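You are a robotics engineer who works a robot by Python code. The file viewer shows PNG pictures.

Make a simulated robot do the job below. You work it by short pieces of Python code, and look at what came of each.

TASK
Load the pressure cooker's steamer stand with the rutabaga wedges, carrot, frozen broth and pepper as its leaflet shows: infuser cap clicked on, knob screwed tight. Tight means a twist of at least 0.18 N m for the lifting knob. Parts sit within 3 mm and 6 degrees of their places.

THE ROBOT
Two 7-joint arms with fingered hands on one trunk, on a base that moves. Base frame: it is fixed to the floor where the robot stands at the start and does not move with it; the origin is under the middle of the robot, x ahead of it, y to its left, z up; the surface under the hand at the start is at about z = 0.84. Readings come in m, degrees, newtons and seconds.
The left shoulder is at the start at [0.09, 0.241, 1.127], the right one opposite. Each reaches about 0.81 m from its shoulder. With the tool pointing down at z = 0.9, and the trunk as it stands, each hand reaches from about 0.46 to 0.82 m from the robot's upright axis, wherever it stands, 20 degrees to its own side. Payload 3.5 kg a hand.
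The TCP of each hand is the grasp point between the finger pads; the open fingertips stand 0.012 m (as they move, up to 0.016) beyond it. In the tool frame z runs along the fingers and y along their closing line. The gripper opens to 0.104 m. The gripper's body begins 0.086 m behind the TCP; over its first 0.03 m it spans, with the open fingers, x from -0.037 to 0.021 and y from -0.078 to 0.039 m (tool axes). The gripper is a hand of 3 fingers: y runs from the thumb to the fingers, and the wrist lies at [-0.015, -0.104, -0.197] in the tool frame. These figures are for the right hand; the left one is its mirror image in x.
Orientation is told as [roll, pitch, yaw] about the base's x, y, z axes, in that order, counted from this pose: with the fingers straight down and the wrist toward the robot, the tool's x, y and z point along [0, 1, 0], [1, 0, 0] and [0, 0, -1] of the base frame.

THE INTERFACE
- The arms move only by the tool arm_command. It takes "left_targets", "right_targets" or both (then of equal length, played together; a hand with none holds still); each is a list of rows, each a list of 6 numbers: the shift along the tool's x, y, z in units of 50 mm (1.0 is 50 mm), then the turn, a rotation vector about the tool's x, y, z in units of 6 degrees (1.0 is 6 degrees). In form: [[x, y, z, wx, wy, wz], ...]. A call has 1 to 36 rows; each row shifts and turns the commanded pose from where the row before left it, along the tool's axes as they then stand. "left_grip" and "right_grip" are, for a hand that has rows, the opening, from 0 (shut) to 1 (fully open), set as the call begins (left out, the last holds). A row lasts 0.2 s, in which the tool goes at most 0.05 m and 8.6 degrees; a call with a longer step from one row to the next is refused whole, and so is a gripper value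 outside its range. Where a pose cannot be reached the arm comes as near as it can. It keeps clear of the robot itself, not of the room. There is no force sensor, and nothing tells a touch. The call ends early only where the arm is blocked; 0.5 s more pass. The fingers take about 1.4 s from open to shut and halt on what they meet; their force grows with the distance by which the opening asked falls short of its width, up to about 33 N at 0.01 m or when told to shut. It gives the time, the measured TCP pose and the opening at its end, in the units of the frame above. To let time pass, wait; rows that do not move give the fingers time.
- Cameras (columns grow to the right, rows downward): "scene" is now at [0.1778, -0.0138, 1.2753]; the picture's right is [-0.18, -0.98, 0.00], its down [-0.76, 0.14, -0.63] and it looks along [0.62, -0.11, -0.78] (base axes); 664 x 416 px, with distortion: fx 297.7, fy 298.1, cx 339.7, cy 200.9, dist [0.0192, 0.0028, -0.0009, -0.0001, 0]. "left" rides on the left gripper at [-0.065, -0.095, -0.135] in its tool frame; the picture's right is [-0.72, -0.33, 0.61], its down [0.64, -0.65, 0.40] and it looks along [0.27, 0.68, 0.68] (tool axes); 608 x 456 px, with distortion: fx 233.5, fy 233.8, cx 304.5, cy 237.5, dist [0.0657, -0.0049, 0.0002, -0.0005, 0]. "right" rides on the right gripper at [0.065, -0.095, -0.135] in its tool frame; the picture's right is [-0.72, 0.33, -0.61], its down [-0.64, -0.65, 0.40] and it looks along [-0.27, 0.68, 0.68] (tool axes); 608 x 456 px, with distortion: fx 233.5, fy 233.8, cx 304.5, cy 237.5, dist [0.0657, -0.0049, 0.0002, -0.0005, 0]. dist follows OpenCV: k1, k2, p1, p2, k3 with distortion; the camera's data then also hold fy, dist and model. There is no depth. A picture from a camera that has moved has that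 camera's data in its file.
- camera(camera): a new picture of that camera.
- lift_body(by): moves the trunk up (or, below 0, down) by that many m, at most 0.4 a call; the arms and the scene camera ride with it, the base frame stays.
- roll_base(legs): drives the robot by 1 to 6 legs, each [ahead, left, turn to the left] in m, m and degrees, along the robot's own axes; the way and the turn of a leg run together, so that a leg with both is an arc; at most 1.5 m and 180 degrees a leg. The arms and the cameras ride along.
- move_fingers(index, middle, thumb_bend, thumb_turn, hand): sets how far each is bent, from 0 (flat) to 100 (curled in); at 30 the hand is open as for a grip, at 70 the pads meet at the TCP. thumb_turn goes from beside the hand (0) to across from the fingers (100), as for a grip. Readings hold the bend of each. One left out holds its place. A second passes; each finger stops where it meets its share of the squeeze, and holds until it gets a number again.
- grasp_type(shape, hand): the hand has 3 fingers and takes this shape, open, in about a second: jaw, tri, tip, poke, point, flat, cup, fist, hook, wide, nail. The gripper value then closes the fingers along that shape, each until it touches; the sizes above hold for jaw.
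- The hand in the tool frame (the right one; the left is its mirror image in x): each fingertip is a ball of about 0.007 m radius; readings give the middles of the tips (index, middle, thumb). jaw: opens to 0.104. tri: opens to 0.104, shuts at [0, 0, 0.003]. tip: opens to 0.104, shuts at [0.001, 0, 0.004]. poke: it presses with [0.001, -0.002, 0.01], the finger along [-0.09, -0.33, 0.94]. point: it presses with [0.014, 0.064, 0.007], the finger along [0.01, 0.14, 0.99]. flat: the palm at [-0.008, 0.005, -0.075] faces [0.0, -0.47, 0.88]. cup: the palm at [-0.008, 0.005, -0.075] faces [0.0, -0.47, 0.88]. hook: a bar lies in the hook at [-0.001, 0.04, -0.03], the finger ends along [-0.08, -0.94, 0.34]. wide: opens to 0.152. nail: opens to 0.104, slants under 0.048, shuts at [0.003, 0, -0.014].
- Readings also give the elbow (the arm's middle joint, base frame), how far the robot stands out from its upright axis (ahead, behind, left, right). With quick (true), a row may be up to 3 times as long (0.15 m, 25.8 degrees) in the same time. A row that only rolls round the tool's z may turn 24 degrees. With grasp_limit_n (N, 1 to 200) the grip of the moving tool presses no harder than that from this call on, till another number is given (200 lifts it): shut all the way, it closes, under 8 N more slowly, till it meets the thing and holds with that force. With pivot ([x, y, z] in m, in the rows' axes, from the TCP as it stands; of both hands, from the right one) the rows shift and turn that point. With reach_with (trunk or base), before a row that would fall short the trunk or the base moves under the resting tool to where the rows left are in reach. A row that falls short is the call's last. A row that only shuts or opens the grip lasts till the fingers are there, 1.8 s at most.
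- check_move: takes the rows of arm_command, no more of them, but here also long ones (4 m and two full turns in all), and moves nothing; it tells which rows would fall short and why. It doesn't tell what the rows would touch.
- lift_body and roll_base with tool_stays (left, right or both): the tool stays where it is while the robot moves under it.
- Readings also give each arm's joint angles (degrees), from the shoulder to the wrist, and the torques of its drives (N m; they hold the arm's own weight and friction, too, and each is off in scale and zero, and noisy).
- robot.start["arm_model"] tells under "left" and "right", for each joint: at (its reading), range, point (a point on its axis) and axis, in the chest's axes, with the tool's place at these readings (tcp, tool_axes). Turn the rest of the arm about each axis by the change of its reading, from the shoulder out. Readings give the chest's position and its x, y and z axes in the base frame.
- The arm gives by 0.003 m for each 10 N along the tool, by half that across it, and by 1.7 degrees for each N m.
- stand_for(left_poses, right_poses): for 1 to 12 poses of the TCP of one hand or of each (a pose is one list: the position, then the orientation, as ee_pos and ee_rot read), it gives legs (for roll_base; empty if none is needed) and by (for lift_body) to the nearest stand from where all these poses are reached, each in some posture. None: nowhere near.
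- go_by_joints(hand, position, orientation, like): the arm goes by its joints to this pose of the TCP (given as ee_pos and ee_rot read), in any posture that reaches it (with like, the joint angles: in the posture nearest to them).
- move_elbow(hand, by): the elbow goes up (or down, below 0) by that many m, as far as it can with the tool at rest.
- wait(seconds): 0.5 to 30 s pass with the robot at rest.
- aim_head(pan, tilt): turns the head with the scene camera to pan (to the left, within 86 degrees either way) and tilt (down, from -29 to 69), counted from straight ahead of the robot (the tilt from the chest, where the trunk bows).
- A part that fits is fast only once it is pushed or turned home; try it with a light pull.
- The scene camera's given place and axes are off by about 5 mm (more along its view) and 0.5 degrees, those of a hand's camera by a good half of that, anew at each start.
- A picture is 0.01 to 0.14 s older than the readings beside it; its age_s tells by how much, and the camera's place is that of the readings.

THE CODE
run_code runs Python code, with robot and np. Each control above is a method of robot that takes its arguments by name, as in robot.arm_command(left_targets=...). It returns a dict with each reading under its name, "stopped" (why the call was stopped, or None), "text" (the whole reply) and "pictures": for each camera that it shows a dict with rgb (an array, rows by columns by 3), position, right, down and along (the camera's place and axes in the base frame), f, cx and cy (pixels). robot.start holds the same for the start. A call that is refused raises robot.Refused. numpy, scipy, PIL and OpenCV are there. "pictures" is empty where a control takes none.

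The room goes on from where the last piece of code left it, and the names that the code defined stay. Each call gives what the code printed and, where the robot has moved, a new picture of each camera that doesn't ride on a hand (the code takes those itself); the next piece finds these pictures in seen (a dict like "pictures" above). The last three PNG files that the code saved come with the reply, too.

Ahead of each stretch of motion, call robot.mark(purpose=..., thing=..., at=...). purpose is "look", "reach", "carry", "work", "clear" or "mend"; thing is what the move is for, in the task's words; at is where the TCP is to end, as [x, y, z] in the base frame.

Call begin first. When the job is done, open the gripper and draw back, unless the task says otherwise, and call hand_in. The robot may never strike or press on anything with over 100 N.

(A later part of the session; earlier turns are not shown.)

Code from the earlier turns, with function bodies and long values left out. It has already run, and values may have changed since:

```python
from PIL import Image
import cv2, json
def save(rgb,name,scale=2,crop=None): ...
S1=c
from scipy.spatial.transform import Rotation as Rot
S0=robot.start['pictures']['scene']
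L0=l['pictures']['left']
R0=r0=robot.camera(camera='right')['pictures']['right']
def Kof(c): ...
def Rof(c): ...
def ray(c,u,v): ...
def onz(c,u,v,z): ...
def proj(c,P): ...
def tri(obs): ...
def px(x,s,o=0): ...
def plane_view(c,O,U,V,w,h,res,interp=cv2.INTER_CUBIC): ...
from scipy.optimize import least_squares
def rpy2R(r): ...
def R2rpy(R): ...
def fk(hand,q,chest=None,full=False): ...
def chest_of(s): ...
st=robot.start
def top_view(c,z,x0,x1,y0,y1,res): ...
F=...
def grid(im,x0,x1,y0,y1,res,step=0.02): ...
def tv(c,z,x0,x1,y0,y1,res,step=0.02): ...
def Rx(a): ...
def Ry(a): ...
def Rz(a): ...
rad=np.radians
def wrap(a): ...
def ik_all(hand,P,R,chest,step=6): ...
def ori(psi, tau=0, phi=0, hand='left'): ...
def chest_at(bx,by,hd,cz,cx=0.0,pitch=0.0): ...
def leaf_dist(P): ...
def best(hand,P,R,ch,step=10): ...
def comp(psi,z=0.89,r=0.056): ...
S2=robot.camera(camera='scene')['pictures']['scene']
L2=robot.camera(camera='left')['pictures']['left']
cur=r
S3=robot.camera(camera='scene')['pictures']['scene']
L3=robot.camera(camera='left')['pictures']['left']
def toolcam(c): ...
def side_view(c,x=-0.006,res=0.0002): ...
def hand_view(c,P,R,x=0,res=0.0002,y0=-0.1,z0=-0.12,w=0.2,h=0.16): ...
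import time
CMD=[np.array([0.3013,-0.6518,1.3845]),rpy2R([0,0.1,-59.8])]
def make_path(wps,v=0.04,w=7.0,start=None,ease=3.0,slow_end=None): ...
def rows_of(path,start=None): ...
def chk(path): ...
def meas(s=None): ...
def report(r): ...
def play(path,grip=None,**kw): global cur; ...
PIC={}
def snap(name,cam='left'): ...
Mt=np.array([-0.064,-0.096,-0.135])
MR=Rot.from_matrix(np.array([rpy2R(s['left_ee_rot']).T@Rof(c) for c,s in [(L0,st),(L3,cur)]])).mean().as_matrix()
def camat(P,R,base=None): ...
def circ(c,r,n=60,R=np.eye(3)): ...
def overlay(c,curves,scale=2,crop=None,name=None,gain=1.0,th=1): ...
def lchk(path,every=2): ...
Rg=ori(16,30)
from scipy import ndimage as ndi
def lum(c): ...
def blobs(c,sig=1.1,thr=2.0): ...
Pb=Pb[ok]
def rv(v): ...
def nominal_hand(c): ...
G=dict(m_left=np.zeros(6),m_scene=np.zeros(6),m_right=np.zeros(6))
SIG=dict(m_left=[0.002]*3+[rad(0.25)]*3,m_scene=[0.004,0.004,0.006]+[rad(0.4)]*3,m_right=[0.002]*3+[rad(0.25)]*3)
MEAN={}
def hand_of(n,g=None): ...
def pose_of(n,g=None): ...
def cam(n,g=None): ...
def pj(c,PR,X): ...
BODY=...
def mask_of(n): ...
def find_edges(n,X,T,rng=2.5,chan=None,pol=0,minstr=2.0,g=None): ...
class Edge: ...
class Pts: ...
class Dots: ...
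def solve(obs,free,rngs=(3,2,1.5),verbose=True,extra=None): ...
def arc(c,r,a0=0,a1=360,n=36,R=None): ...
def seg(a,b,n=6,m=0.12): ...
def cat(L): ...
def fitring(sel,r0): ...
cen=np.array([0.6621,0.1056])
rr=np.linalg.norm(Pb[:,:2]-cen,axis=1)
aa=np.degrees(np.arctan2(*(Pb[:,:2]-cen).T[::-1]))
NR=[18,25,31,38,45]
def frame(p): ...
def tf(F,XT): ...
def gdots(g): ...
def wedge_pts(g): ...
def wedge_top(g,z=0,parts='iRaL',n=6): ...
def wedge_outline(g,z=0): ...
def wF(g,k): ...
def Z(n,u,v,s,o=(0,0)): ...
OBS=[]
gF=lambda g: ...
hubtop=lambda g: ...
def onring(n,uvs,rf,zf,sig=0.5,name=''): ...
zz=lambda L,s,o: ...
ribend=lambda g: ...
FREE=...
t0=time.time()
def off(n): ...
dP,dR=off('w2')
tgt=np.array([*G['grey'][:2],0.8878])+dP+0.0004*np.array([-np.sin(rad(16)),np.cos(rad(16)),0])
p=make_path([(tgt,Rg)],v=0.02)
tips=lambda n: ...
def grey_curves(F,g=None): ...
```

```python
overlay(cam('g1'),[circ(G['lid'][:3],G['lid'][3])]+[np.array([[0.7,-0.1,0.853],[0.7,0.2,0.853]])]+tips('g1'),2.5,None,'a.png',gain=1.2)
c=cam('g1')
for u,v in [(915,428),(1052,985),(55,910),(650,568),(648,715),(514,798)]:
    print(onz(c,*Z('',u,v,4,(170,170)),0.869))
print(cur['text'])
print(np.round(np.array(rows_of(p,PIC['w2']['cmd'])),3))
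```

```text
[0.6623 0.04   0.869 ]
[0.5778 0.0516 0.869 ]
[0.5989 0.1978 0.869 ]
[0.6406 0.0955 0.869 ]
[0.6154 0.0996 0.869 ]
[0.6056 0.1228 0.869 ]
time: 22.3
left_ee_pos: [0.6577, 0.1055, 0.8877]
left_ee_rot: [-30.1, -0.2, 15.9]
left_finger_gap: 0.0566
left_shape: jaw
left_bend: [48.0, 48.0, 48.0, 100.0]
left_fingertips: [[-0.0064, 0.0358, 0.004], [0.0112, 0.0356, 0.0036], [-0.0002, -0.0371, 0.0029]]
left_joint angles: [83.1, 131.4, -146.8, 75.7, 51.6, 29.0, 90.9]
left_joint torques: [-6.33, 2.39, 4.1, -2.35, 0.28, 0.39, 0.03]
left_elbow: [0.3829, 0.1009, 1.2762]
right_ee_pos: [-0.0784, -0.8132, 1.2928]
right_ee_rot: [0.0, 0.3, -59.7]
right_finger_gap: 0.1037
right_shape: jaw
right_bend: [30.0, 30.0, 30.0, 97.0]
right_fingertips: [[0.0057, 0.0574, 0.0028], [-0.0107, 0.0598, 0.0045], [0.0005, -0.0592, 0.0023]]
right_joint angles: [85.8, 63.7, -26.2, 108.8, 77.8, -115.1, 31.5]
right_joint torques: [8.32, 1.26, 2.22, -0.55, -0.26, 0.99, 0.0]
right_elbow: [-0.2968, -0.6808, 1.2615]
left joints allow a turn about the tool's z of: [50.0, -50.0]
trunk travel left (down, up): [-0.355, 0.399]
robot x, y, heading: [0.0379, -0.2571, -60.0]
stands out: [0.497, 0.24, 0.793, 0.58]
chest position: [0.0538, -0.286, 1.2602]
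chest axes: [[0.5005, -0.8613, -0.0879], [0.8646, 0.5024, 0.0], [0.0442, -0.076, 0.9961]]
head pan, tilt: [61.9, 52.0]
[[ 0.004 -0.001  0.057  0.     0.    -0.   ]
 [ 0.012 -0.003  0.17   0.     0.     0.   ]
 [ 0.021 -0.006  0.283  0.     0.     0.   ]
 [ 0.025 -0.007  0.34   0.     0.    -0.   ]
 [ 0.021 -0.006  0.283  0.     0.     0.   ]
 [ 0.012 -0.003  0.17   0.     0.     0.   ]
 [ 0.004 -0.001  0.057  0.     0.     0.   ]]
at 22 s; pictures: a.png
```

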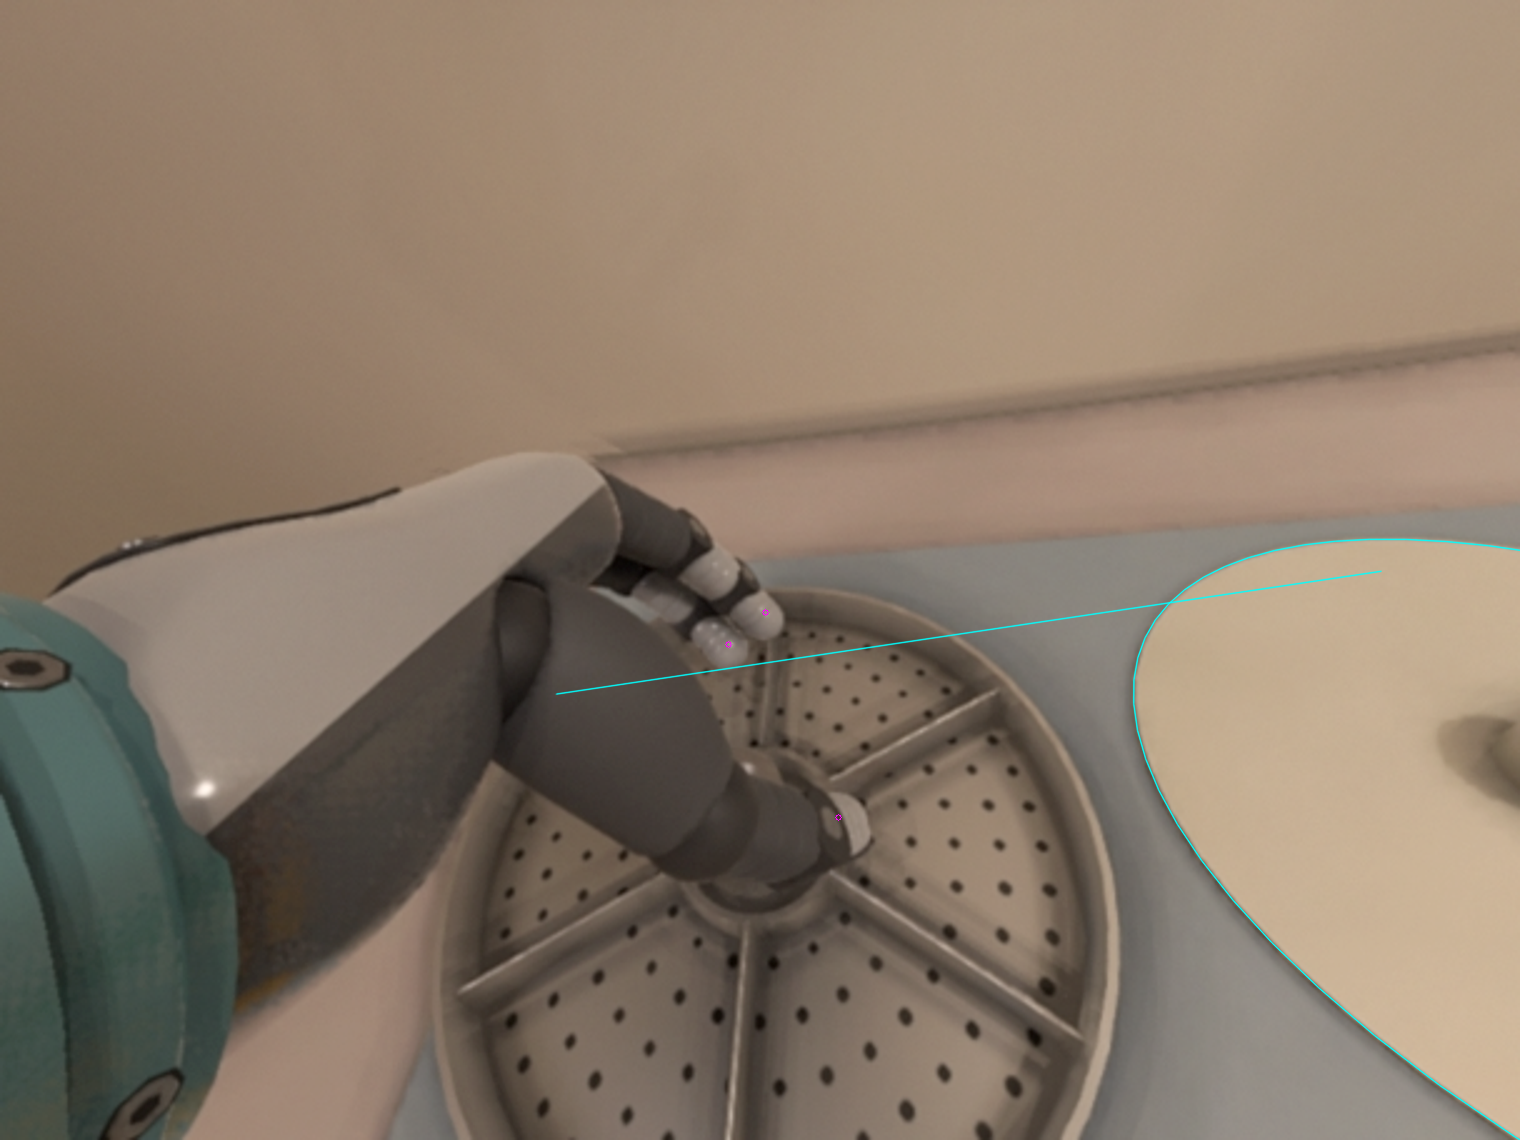

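```python
snap('g1b')
G['grey1']=np.array([0.6305,0.118,0.8575,G['grey'][3]])
g1F=lambda g:frame(np.r_[g['grey1'][:2],g['grey'][2],g['grey1'][3]])
SIG['grey1']=[1,1,1e-4,1]; MEAN['grey1']=G['grey1'].copy()
o1=[Dots('g1',lambda g:gdots(g)@g1F(g)[1].T+g1F(g)[0],bs=1.4,thr=0.6),Edge('g1',lambda g:arc(g['lid'][:3],g['lid'][3],-10,170,30),name='lid',pol=1)]
solve(o1,['grey1','d_g1'],rngs=(5,3,2))
print(np.abs(PIC['g1b']['rgb'].astype(float)-PIC['g1']['rgb']).mean())
overlay(cam('g1'),grey_curves(g1F(G))+tips('g1')+[(x,2) for x in gdots(G)@g1F(G)[1].T+g1F(G)[0]],4,(170,170,490,456),'a.png',gain=1.3)
```

```text
g1/dots:192,0.26 g1/lid:24,0.10
grey1 [ 0.6311  0.1193  0.8575 -0.1387] +- [0.0002 0.0001 0.0001 0.0011]
d_g1 [ 0.4  0.3 -0.1] [0.01 0.02 0.02] +- [0.2 0.1 0.1] [0.05 0.05 0.06]
0.9950020679439827
at 22 s; pictures: a.png
```

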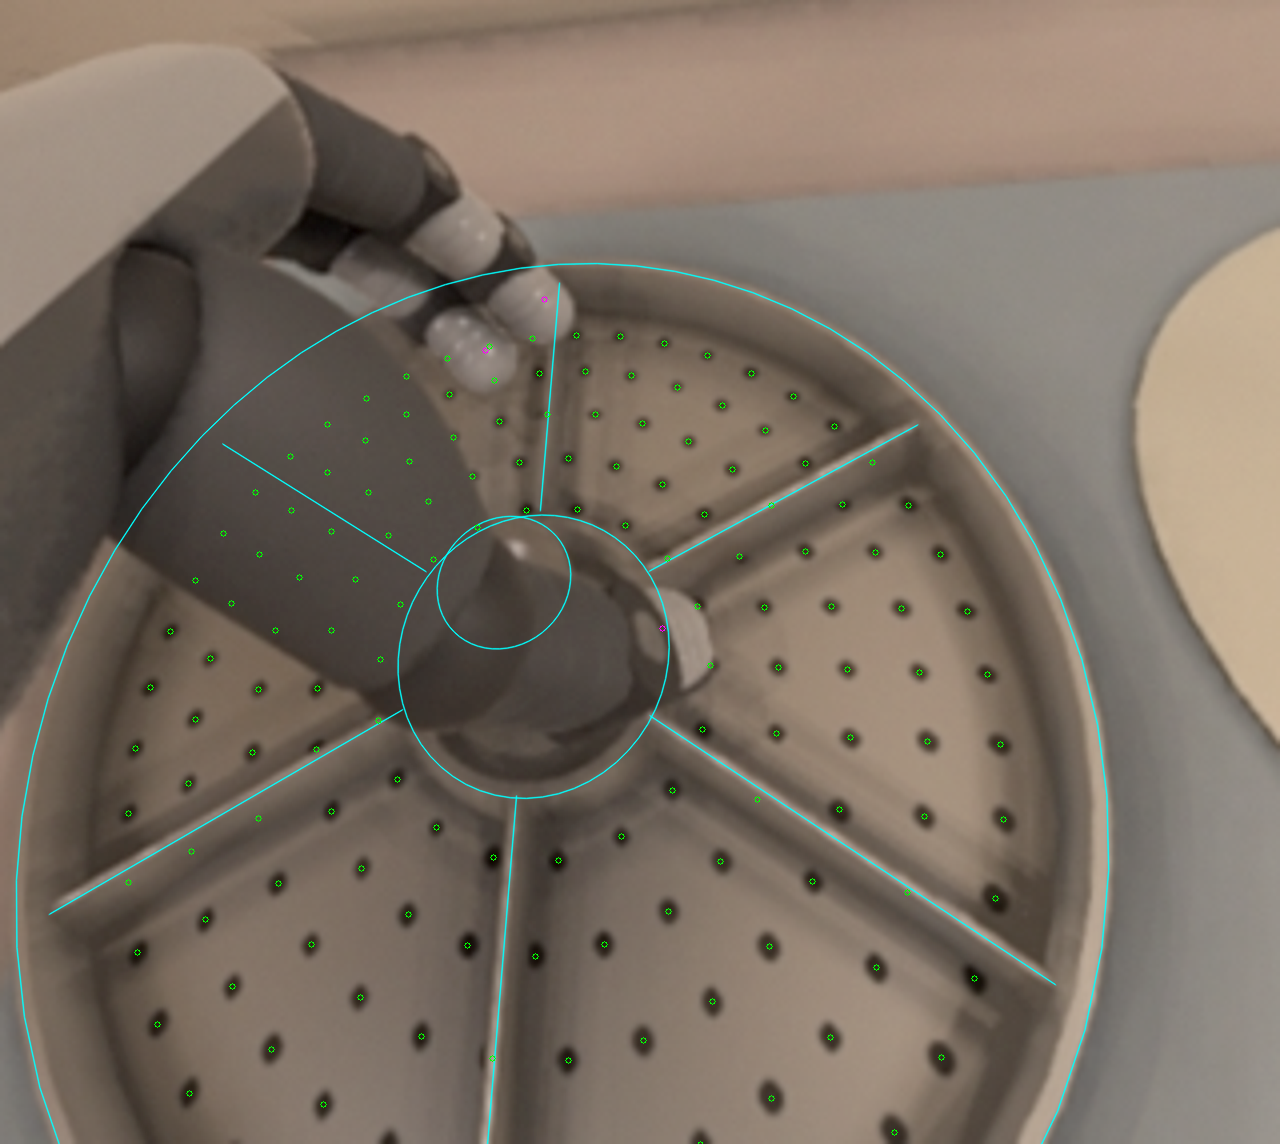

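```python
dP,dR=off('g1'); print(dP)
tgt=np.array([*G['grey1'][:2],0.8878])+dP
mid=CMD[0]-0.02*Rg[:,1]+0.004*np.array([-np.sin(rad(16)),np.cos(rad(16)),0])+[0,0,0.003]
p=make_path([(mid,Rg),(tgt,Rg)],v=0.012,ease=2); chk(p)
robot.mark(purpose='mend',thing='grey steamer tray',at=list(map(float,tgt)))
play(p); snap('g2')
overlay(cam('g2'),grey_curves(g1F(G))+tips('g2'),4,(170,170,490,456),'a.png',gain=1.3)
```

```text
[-0.0007  0.0001  0.0002]
6 rows; every row is in reach | left fingertips at the last pose, as now bent (base frame): [[0.668, 0.122, 0.888], [0.664, 0.137, 0.879], [0.596, 0.108, 0.885]]
t 23.8 stopped None pos [0.6315 0.1181 0.887 ] dP(mm) [ 1.1 -1.3 -1. ] dR [-0.14 -0.25 -0.2 ] gap 0.0566 bend [48.0, 48.0, 48.0, 100.0]
   q [84.5, 135.9, -147.1, 76.8, 46.8, 29.7, 91.3] elbow [0.3604, 0.1095, 1.2756] chest z 1.2627 tq [-8.09, 1.68, 4.12, -2.33, 0.37, 0.43, -0.02]
at 24 s; pictures: scene, a.png
```

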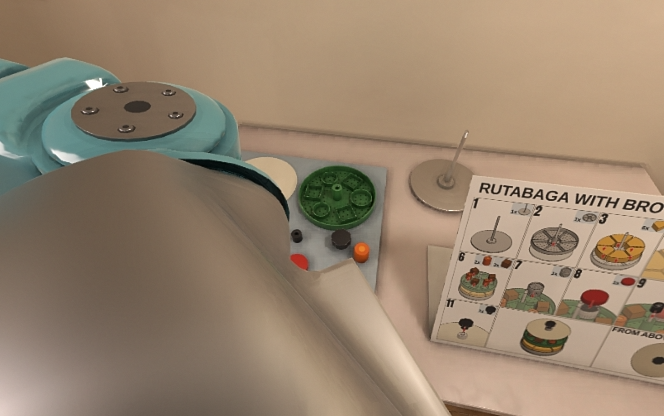

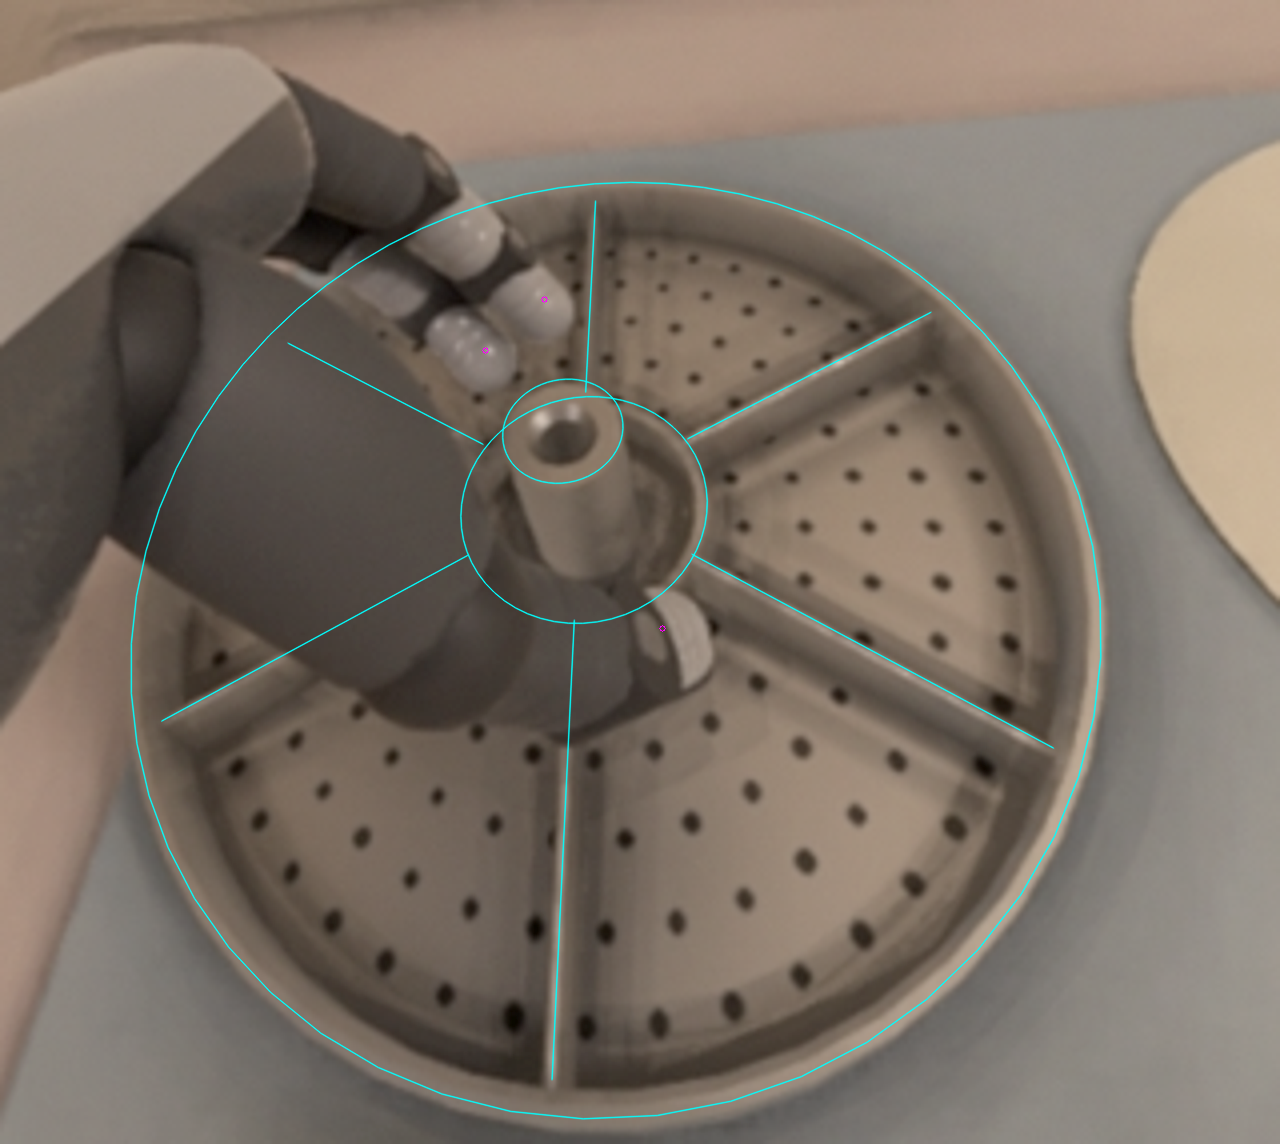

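```python
def grip(g,**kw): return play([(CMD[0].copy(),CMD[1].copy())],grip=g,**kw)
robot.mark(purpose='reach',thing='grey steamer tray',at=list(map(float,CMD[0])))
grip(0,grasp_limit_n=22); snap('g3'); print(cur['left_fingertips'])
overlay(cam('g3'),grey_curves(g1F(G))+tips('g3'),4,(170,170,490,456),'a.png',gain=1.3)
```

```text
t 26.8 stopped None pos [0.632  0.1192 0.8874] dP(mm) [ 1.6 -0.2 -0.6] dR [-0.04 -0.22 -0.1 ] gap 0.0142 bend [66.0, 66.0, 63.0, 100.0]
   q [84.4, 135.9, -147.1, 76.7, 46.8, 29.8, 91.4] elbow [0.3604, 0.1095, 1.2756] chest z 1.2625 tq [-8.01, 1.6, 4.02, -2.91, 0.44, 0.72, 0.14]
[[-0.0057, 0.0126, 0.0041], [0.0114, 0.0124, 0.0044], [0.0004, -0.016, 0.0029]]
at 27 s; pictures: scene, a.png
```

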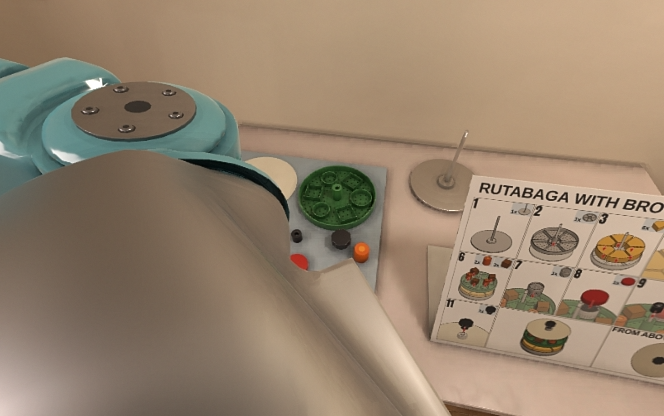

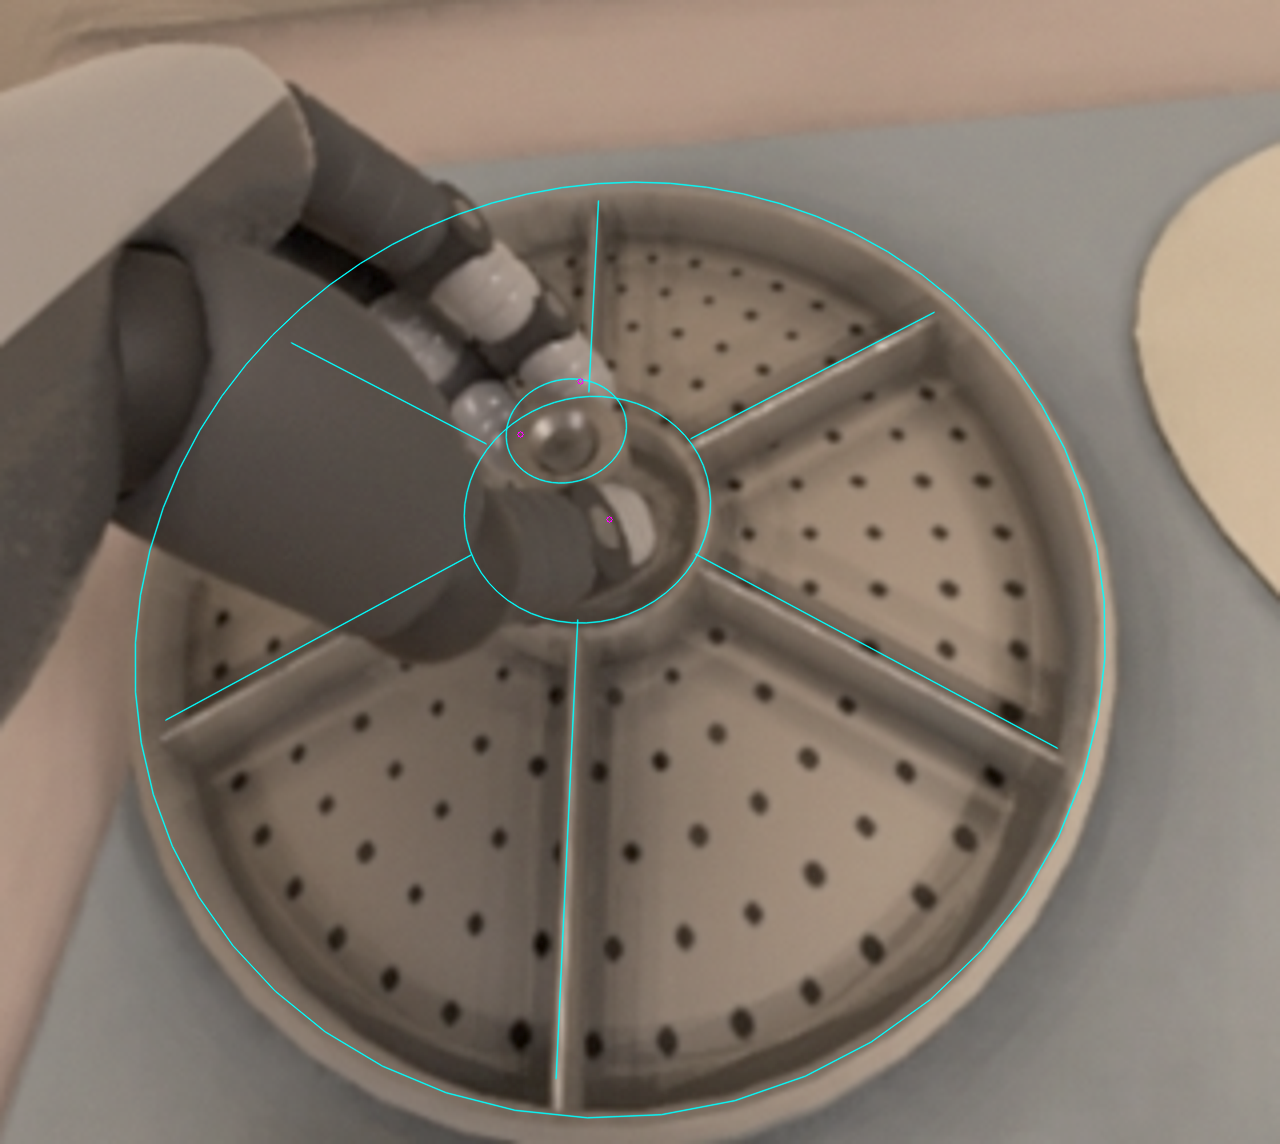

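```python
WP3=([0.64,-0.40,1.065],ori(-30,30))
p=make_path([(CMD[0]+[0.002,-0.003,0.04],Rg),([0.67,-0.02,0.99],ori(6,30)),([0.675,-0.2,1.04],ori(-12,30)),WP3],v=0.035,w=5); lchk(p); t=chk(p)
if 'every row is in reach' in t:
    robot.mark(purpose='carry',thing='grey steamer tray',at=[0.639,-0.540,1.055])
    play(p); snap('g4'); snap('g4s','scene'); print(cur['left_fingertips'])
    rodc=lambda g=G:np.array([g['stand'],g['stand']+[0,0,g['st_s'][3]]])
    overlay(cam('g4'),[rodc(),circ(G['stand'],0.0856)],2.5,None,'a.png',gain=1.2)
```

```text
0:38/0.49 2:34/0.47 4:37/0.43 6:34/0.40 8:32/0.38 10:28/0.36 12:25/0.35 14:24/0.34 16:23/0.34 18:24/0.34 19:24/0.34
20 rows; every row is in reach | left fingertips at the last pose, as now bent (base frame): [[0.648, -0.413, 1.065], [0.656, -0.4, 1.057], [0.626, -0.393, 1.063]]
t 31.1 stopped None pos [ 0.6418 -0.399   1.0671] dP(mm) [1.8 1.  2.1] dR [-0.05 -0.09  0.1 ] gap 0.0132 bend [67.0, 66.0, 64.0, 100.0]
   q [11.1, 121.5, -38.8, 119.6, 54.2, -5.9, 101.6] elbow [0.5072, -0.0533, 1.4034] chest z 1.2614 tq [5.34, 9.7, 6.45, -2.06, 0.08, 0.51, 0.11]
[[-0.0072, 0.0123, 0.0028], [0.0114, 0.0124, 0.0044], [-0.0001, -0.0147, 0.002]]
at 31 s; pictures: scene, a.png
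```

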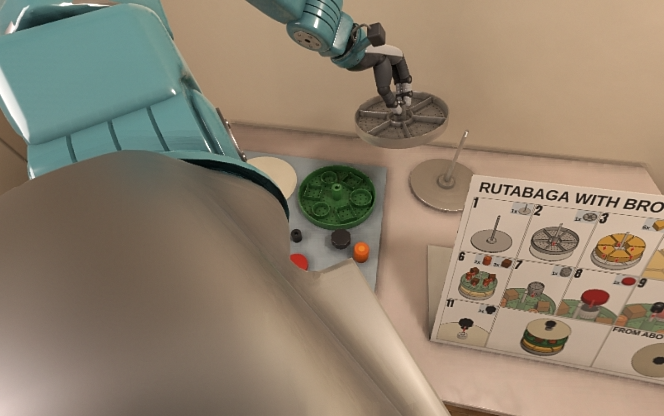

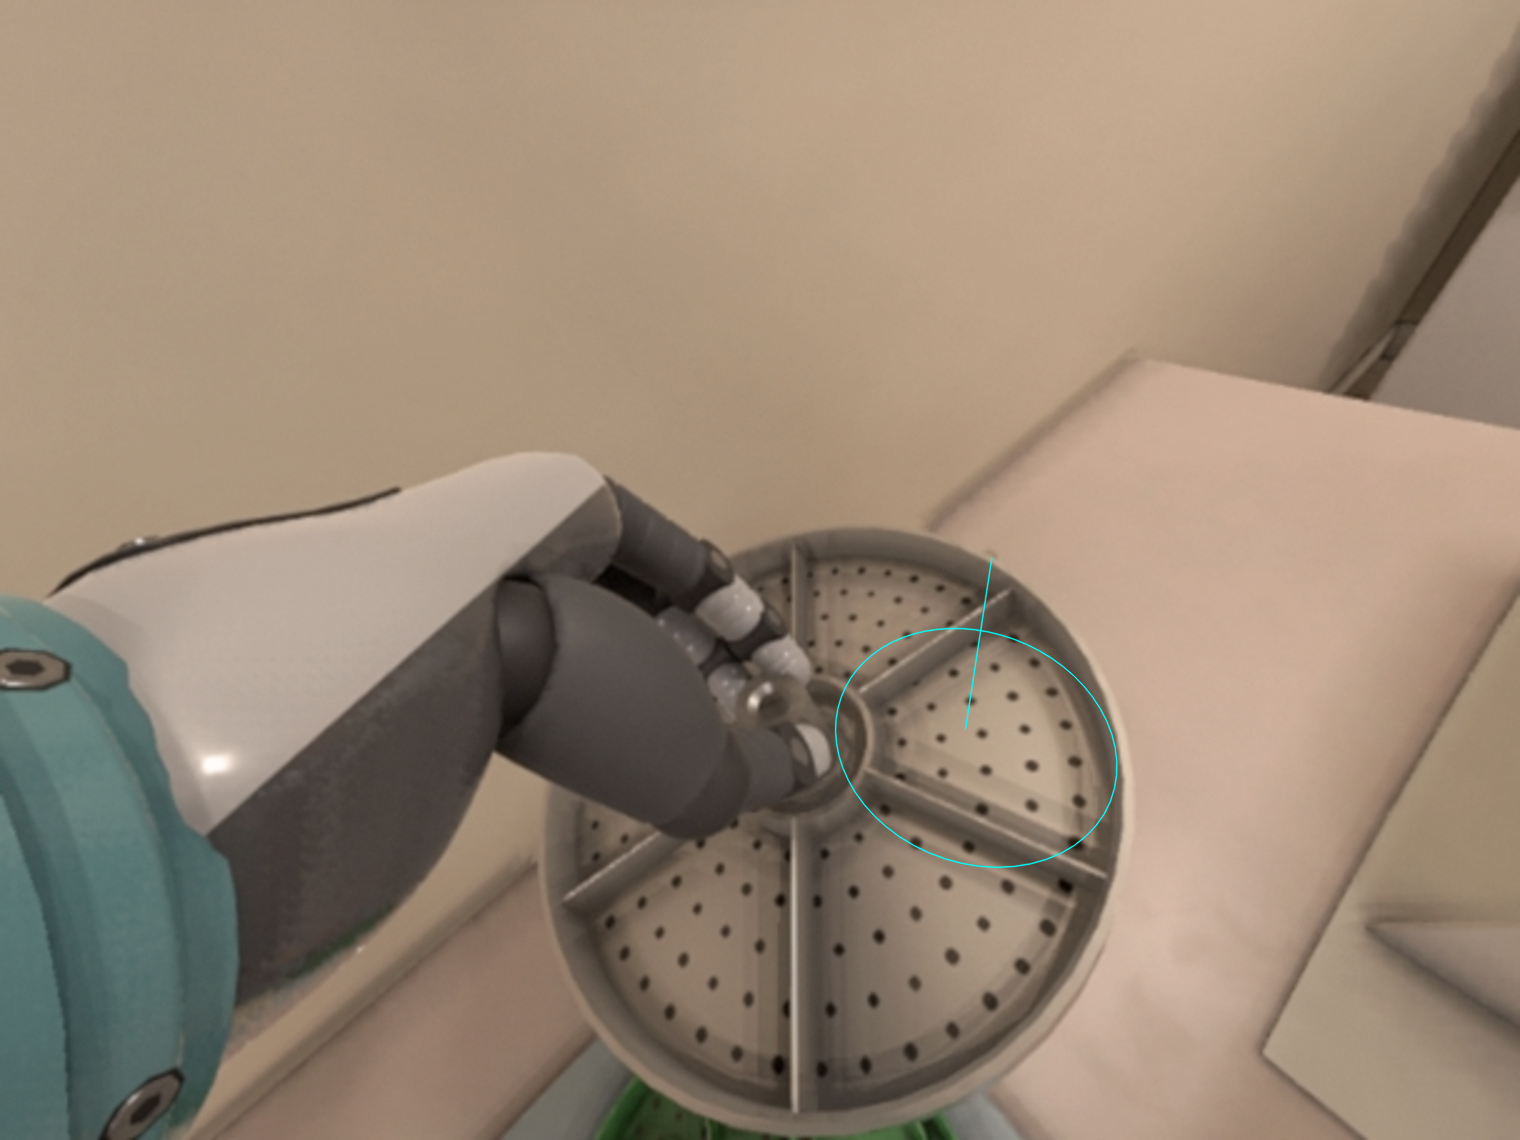

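```python
def fit_tray(n,key,init,picks=None,dots=gdots,ribs=None,rngs=(4,2.5,1.5),verbose=True):
    G[key]=np.array(init,float); F=lambda g:frame(g[key])
    if picks is not None:
        solve([Pts(n,lambda g:picks[0]@F(g)[1].T+F(g)[0],picks[1])],[key],rngs=(1,),verbose=False)
    solve([Dots(n,lambda g:dots(g)@F(g)[1].T+F(g)[0],bs=1.3,thr=0.6)],[key],rngs=rngs,verbose=verbose)
    P,R=F(G); Ph,Rh=hand_of(n)
    print('centre',P,'normal',R[:,2],'tilt',round(np.degrees(np.arccos(R[2,2])),2),'yaw',round(np.degrees(G[key][3]),1),'| in hand',Rh.T@(P-Ph),Rh.T@R[:,2])
    return P,R
RE=np.array([[0.0855*np.cos(rad(60*k)),0.0855*np.sin(rad(60*k)),0.0114] for k in range(6)])
P,R=fit_tray('g4','t4',[0.64,-0.40,1.035,G['grey'][3]+rad(-46),0,0],(np.vstack([RE[[0,2,3,4,5]],[0,0,0.0355]]),zz([(795,545),(563,900),(797,1112),(1106,876),(1011,591),(768,703)],2.5,(0,0))))
Ph,Rh=hand_of('g3'); print('before',Rh.T@(g1F(G)[0]-Ph),Rh.T@[0,0,1])
overlay(cam('g4'),grey_curves((P,R))+tips('g4'),5,(200,195,470,456),'a.png',gain=1.3)
overlay(cam('g4s'),grey_curves((P,R))+[rodc(),circ(G['stand'],0.0856)],7,(330,10,500,220),'b.png',gain=1.2)
overlay(cam('g4'),[],14,(275,230,345,320),'c.png',gain=1.4)
```

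```text
g4/dots:194,0.22
t4 [ 0.6379 -0.4006  1.0371 -0.9105 -0.1504  0.1089] +- [0.     0.     0.0001 0.0007 0.0018 0.0025]
centre [ 0.6379 -0.4006  1.0371] normal [0.1083 0.1496 0.9828] tilt 10.64 yaw -52.2 | in hand [ 0.0125 -0.0029  0.0274] [-0.3333  0.0208 -0.9426]
before [ 0.0153 -0.0004  0.0262] [-0.502   0.0037 -0.8649]
at 31 s; pictures: a.png, b.png, c.png
```

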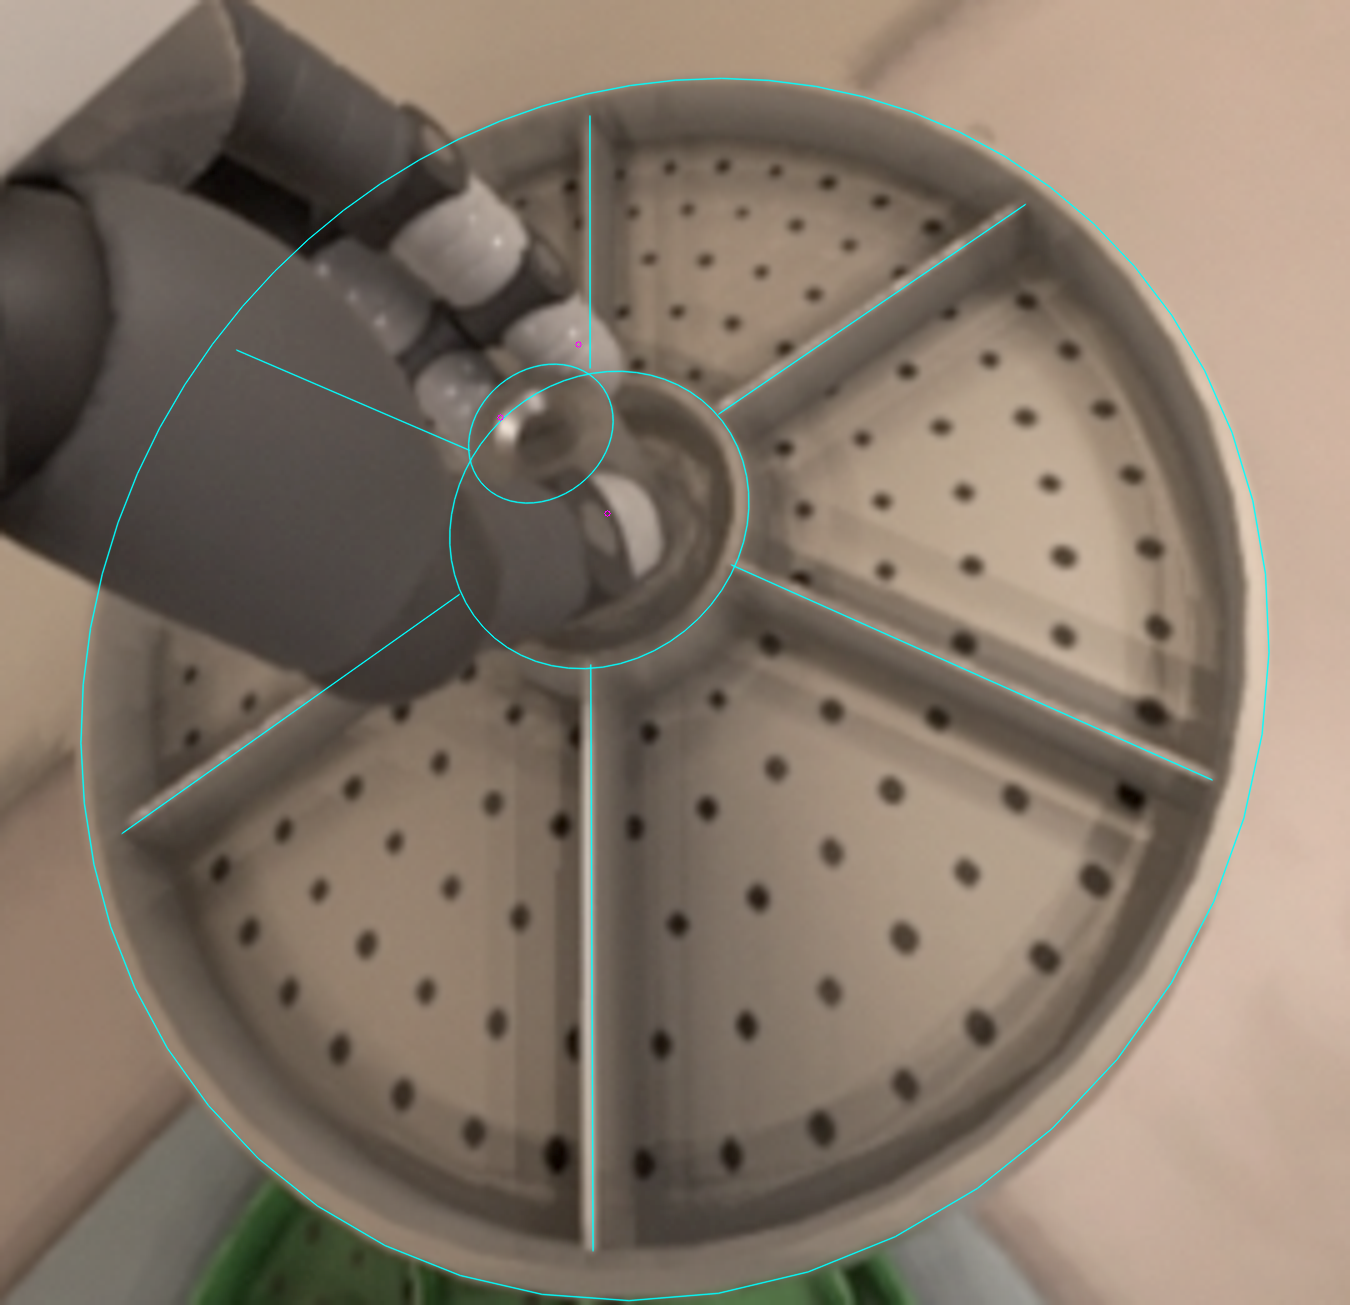

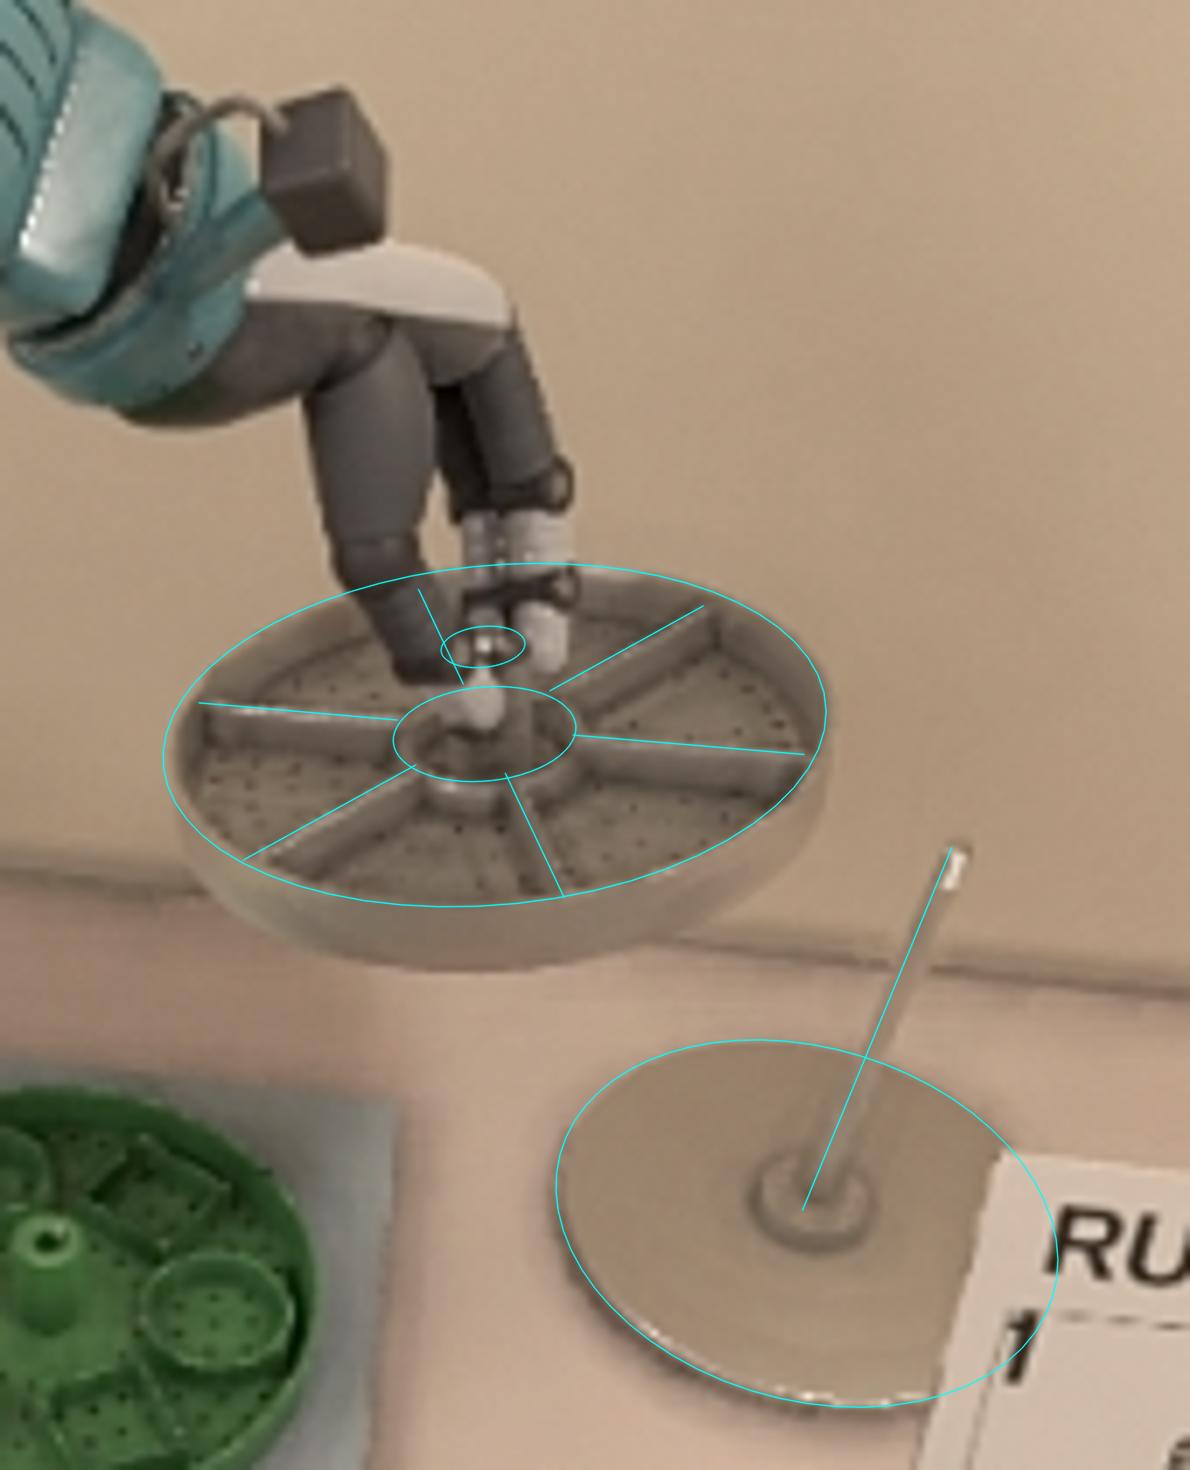

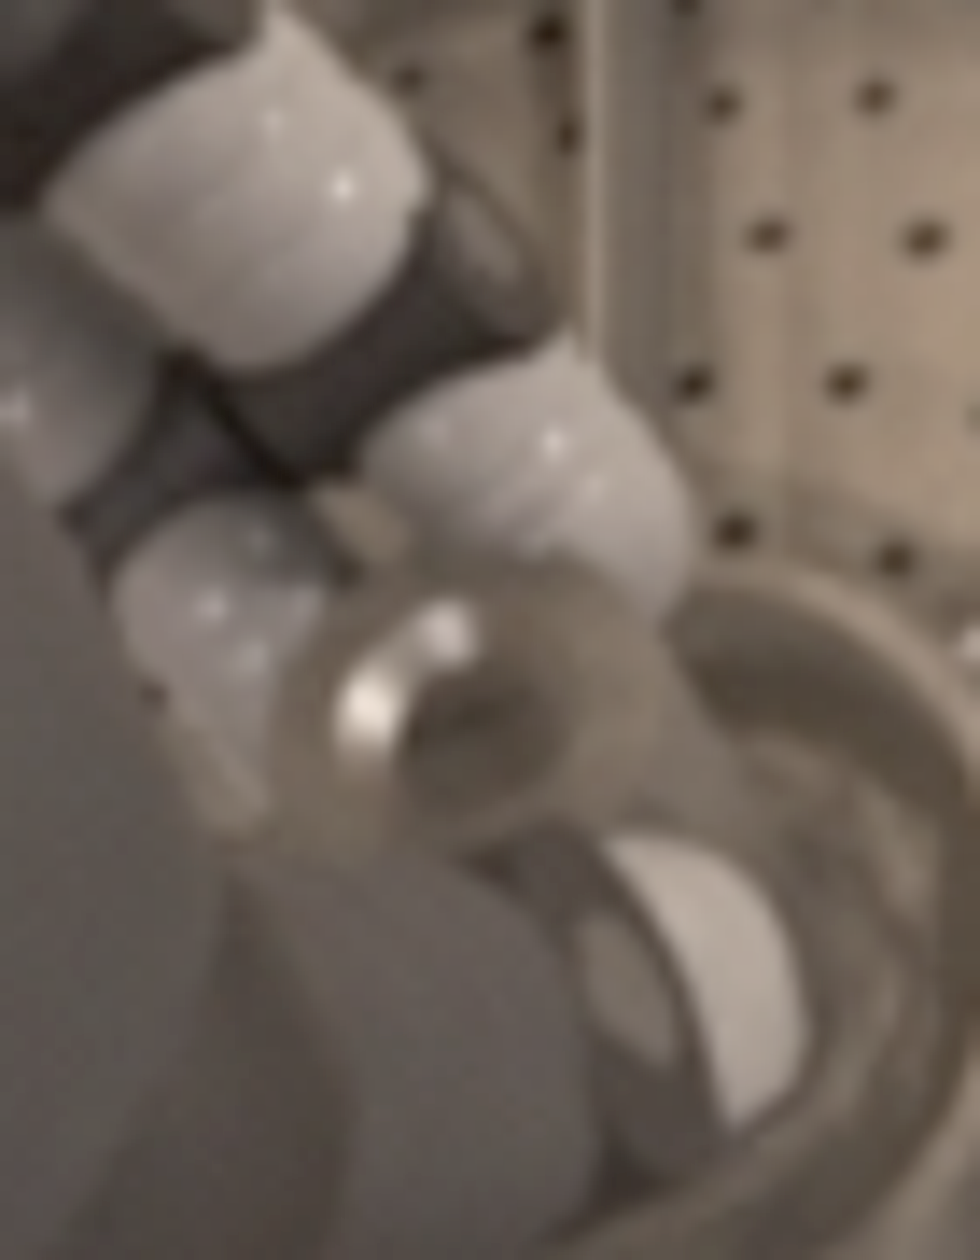

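```python
time.sleep(1.5)
r=robot.camera(camera='left'); print(r.keys(),r['text'],r.get('time'))
snap('g4b')
P,R=fit_tray('g4b','t4b',G['t4'])
```

```text
dict_keys(['stopped', 'text', 'taken', 'pictures']) taken None
g4b/dots:194,0.22
t4b [ 0.6379 -0.4006  1.0371 -0.9106 -0.1506  0.1089] +- [0.     0.     0.0001 0.0007 0.0018 0.0025]
centre [ 0.6379 -0.4006  1.0371] normal [0.1083 0.1497 0.9828] tilt 10.65 yaw -52.2 | in hand [ 0.0125 -0.0029  0.0275] [-0.3332  0.0208 -0.9426]
at 31 s; pictures: none, as the robot has not moved
```

```python
t4F=lambda g:frame(g['t4'])
OBS2=o1+[Dots('g2',lambda g:gdots(g)@g1F(g)[1].T+g1F(g)[0],bs=1.3,thr=0.6),Edge('g2',lambda g:arc(g['lid'][:3],g['lid'][3],-10,170,30),name='lid',pol=1),
 Dots('g4',lambda g:gdots(g)@t4F(g)[1].T+t4F(g)[0],bs=1.3,thr=0.6),
 Edge('g4',lambda g:tf(t4F(g),arc([0,0,g['gr_s'][1]],g['gr_s'][0],-110,-20,10)),name='rim',sig=1.0),
 Edge('g4s',lambda g:arc(g['stand'],g['st_s'][0],-40,170,30),name='base',sig=0.8),
 Pts('g4s',lambda g:g['stand']+[0,0,g['st_s'][3]],Z('',959,851,7,(330,10)),name='tip',sig=0.4),
 Pts('g4s',lambda g:g['greenhub'],Z('',46,1240,7,(330,10)),name='gh',sig=0.5),
 Pts('g4s',lambda g:t4F(g)[0]+t4F(g)[1][:,2]*g['gr_s'][4],Z('',486,647,7,(330,10)),name='hub',sig=0.5),
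 Pts('g4s',lambda g:RE[[0,2,3,5]]@t4F(g)[1].T+t4F(g)[0],zz([(806,758),(200,705),(252,866),(712,605)],7,(330,10)),name='x',sig=50),
 Pts('g4',lambda g:g['stand']+[0,0,g['st_s'][3]],Z('',980,141,5,(200,195)),name='tip',sig=0.6),
 Edge('g4s',lambda g:tf(t4F(g),arc([0,0,g['gr_s'][1]],g['gr_s'][0],0,100,14)),name='rim',sig=0.6),
 Pts('g4',lambda g:g['foot'],Z('',1263,1052,2.5),name='foot',sig=0.5),Pts('w1',lambda g:g['foot'],Z('',1414,1122,2.5),name='foot',sig=0.5),
 Pts('S0',lambda g:g['foot'],Z('',1388,482,2.5),name='foot',sig=0.7),Pts('R0',lambda g:g['foot'],Z('',484,682,2),name='foot',sig=0.7),Pts('S3',lambda g:g['foot'],Z('',1070,612,2.5),name='foot',sig=0.7),
 ]
G['foot']=np.array([0.4647,-0.474,0.85])
FREE2=FREE+['grey1','t4','d_g1','d_g2','d_g4','d_g4s','foot']
import io,contextlib
def quiet(f,keys):
    b=io.StringIO()
    with contextlib.redirect_stdout(b): f()
    L=b.getvalue().split('\n'); print(L[0][-520:])
    for l_ in L[1:]:
        if l_.split(' ')[0] in keys: print(l_)
quiet(lambda:solve(OBS+OBS2,FREE2,rngs=(2,1.5)),['m_left','m_scene','stand','st_s','gr_s','gr_r','grey','t4','wsh','lid','d_w1','d_w2','d_g1','d_g2','d_g4','d_g4s','foot'])
for n in ['w1','w2','g1','g2','g4']: a,b=off(n); print(n,np.round(a*1000,1),np.round(np.degrees(Rot.from_matrix(b).as_rotvec()),2))
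a=overlay(cam('g4'),[G['stand']+[0,0,G['st_s'][3]],circ(G['stand']+[0,0,G['st_s'][3]],0.004)],20,(380,205,415,240),gain=1.2)
b=overlay(cam('w1'),[circ(G['stand']+[0,0,G['st_s'][3]],0.004)],20,(415,212,450,247),gain=1.2)
Image.fromarray(np.hstack([a,b])).save('a.png')
overlay(cam('g4s'),grey_curves(t4F(G))+[rodc(),circ(G['stand'],0.0856)],7,(330,70,500,220),'b.png',gain=1.2)
```

```text
0.12 S0/knob:2,0.37 R0/knob:2,0.36 S1/knob:2,0.16 S0/cap:2,0.07 R0/cap:2,0.14 S1/cap:2,0.13 S0/cup:2,0.12 L0/cup:2,0.14 S2/greenhub:2,0.37 S3/greenhub:2,0.31 S2/sp2:2,0.27 S3/sp2:2,0.18 S2/car2:2,0.26 S3/car2:2,0.36 S2/knob:2,0.19 S3/knob:2,0.45 g1/dots:192,0.26 g1/lid:24,0.10 g2/dots:190,0.25 g2/lid:25,0.08 g4/dots:194,0.22 g4/rim:8,0.89 g4s/base:29,0.79 g4s/tip:2,0.56 g4s/gh:2,0.13 g4s/hub:2,0.09 g4s/x:8,12.82 g4/tip:2,0.20 g4s/rim:13,0.71 g4/foot:2,0.35 w1/foot:2,0.92 S0/foot:2,0.11 R0/foot:2,0.52 S3/foot:2,0.13
m_left [-0.4  0.2 -0.1] [-0.24  0.17  0.02] +- [1.  1.1 1.2] [0.06 0.1  0.1 ]
m_scene [1.9 0.  4.6] [-0.08 -0.04  0.36] +- [1.  1.4 1.2] [0.11 0.1  0.1 ]
d_w1 [0.6 0.1 0.1] [-0.01 -0.04  0.03] +- [0.4 0.4 0.5] [0.06 0.06 0.06]
d_w2 [-0.  -0.4 -0.1] [-0.02 -0.03 -0.05] +- [0.3 0.3 0.3] [0.05 0.05 0.05]
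grey [ 0.6586  0.1055  0.8575 -0.1377] +- [0.0011 0.0011 0.0013 0.0033]
gr_r [0.0318 0.0438 0.0557 0.0677 0.0786] +- [0.0001 0.0001 0.0001 0.0002 0.0002]
gr_s [0.0895 0.0134 0.025  0.0096 0.0355 0.0111 0.0113] +- [0.0002 0.0004 0.0002 0.0006 0.0003 0.0001 0.0005]
lid [ 0.6257 -0.0862  0.855   0.0897] +- [0.0011 0.001  0.0012 0.0002]
stand [ 0.6398 -0.5412  0.8497] +- [0.0014 0.0011 0.0015]
st_s [0.0854 0.018  0.0076 0.1589] +- [0.0003 0.0002 0.0008 0.0007]
wsh [0.0129 0.0838 0.883 ] +- [0.0001 0.0002 0.0014]
t4 [ 0.6374 -0.4014  1.0372 -0.9107 -0.1496  0.1102] +- [0.0012 0.001  0.0013 0.0036 0.0022 0.0028]
d_g1 [-0.2  0.3 -0.2] [-0.    0.01  0.02] +- [0.3 0.3 0.3] [0.05 0.05 0.04]
d_g2 [ 0.5 -0.1  0.3] [ 0.02  0.   -0.01] +- [0.3 0.3 0.3] [0.05 0.05 0.04]
d_g4 [-0.5  0.1  0.1] [ 0.    0.04 -0.02] +- [0.4 0.4 0.4] [0.06 0.06 0.06]
d_g4s [0.1 0.1 0. ] [-0.02 -0.    0.02] +- [0.9 0.8 0.9] [0.08 0.08 0.08]
foot [ 0.4671 -0.4752  0.8432] +- [0.0011 0.0011 0.0019]
w1 [-1.7  0.  -0.8] [0.07 0.1  0.09]
w2 [-0.2  0.5  0.3] [0.17 0.25 0.16]
g1 [-0.2  0.1  0.3] [0.04 0.19 0.09]
g2 [-1.5  0.8  0. ] [0.12 0.24 0.22]
g4 [-1.3 -0.7 -2.2] [0.1  0.02 0.  ]
at 31 s; pictures: a.png, b.png
```

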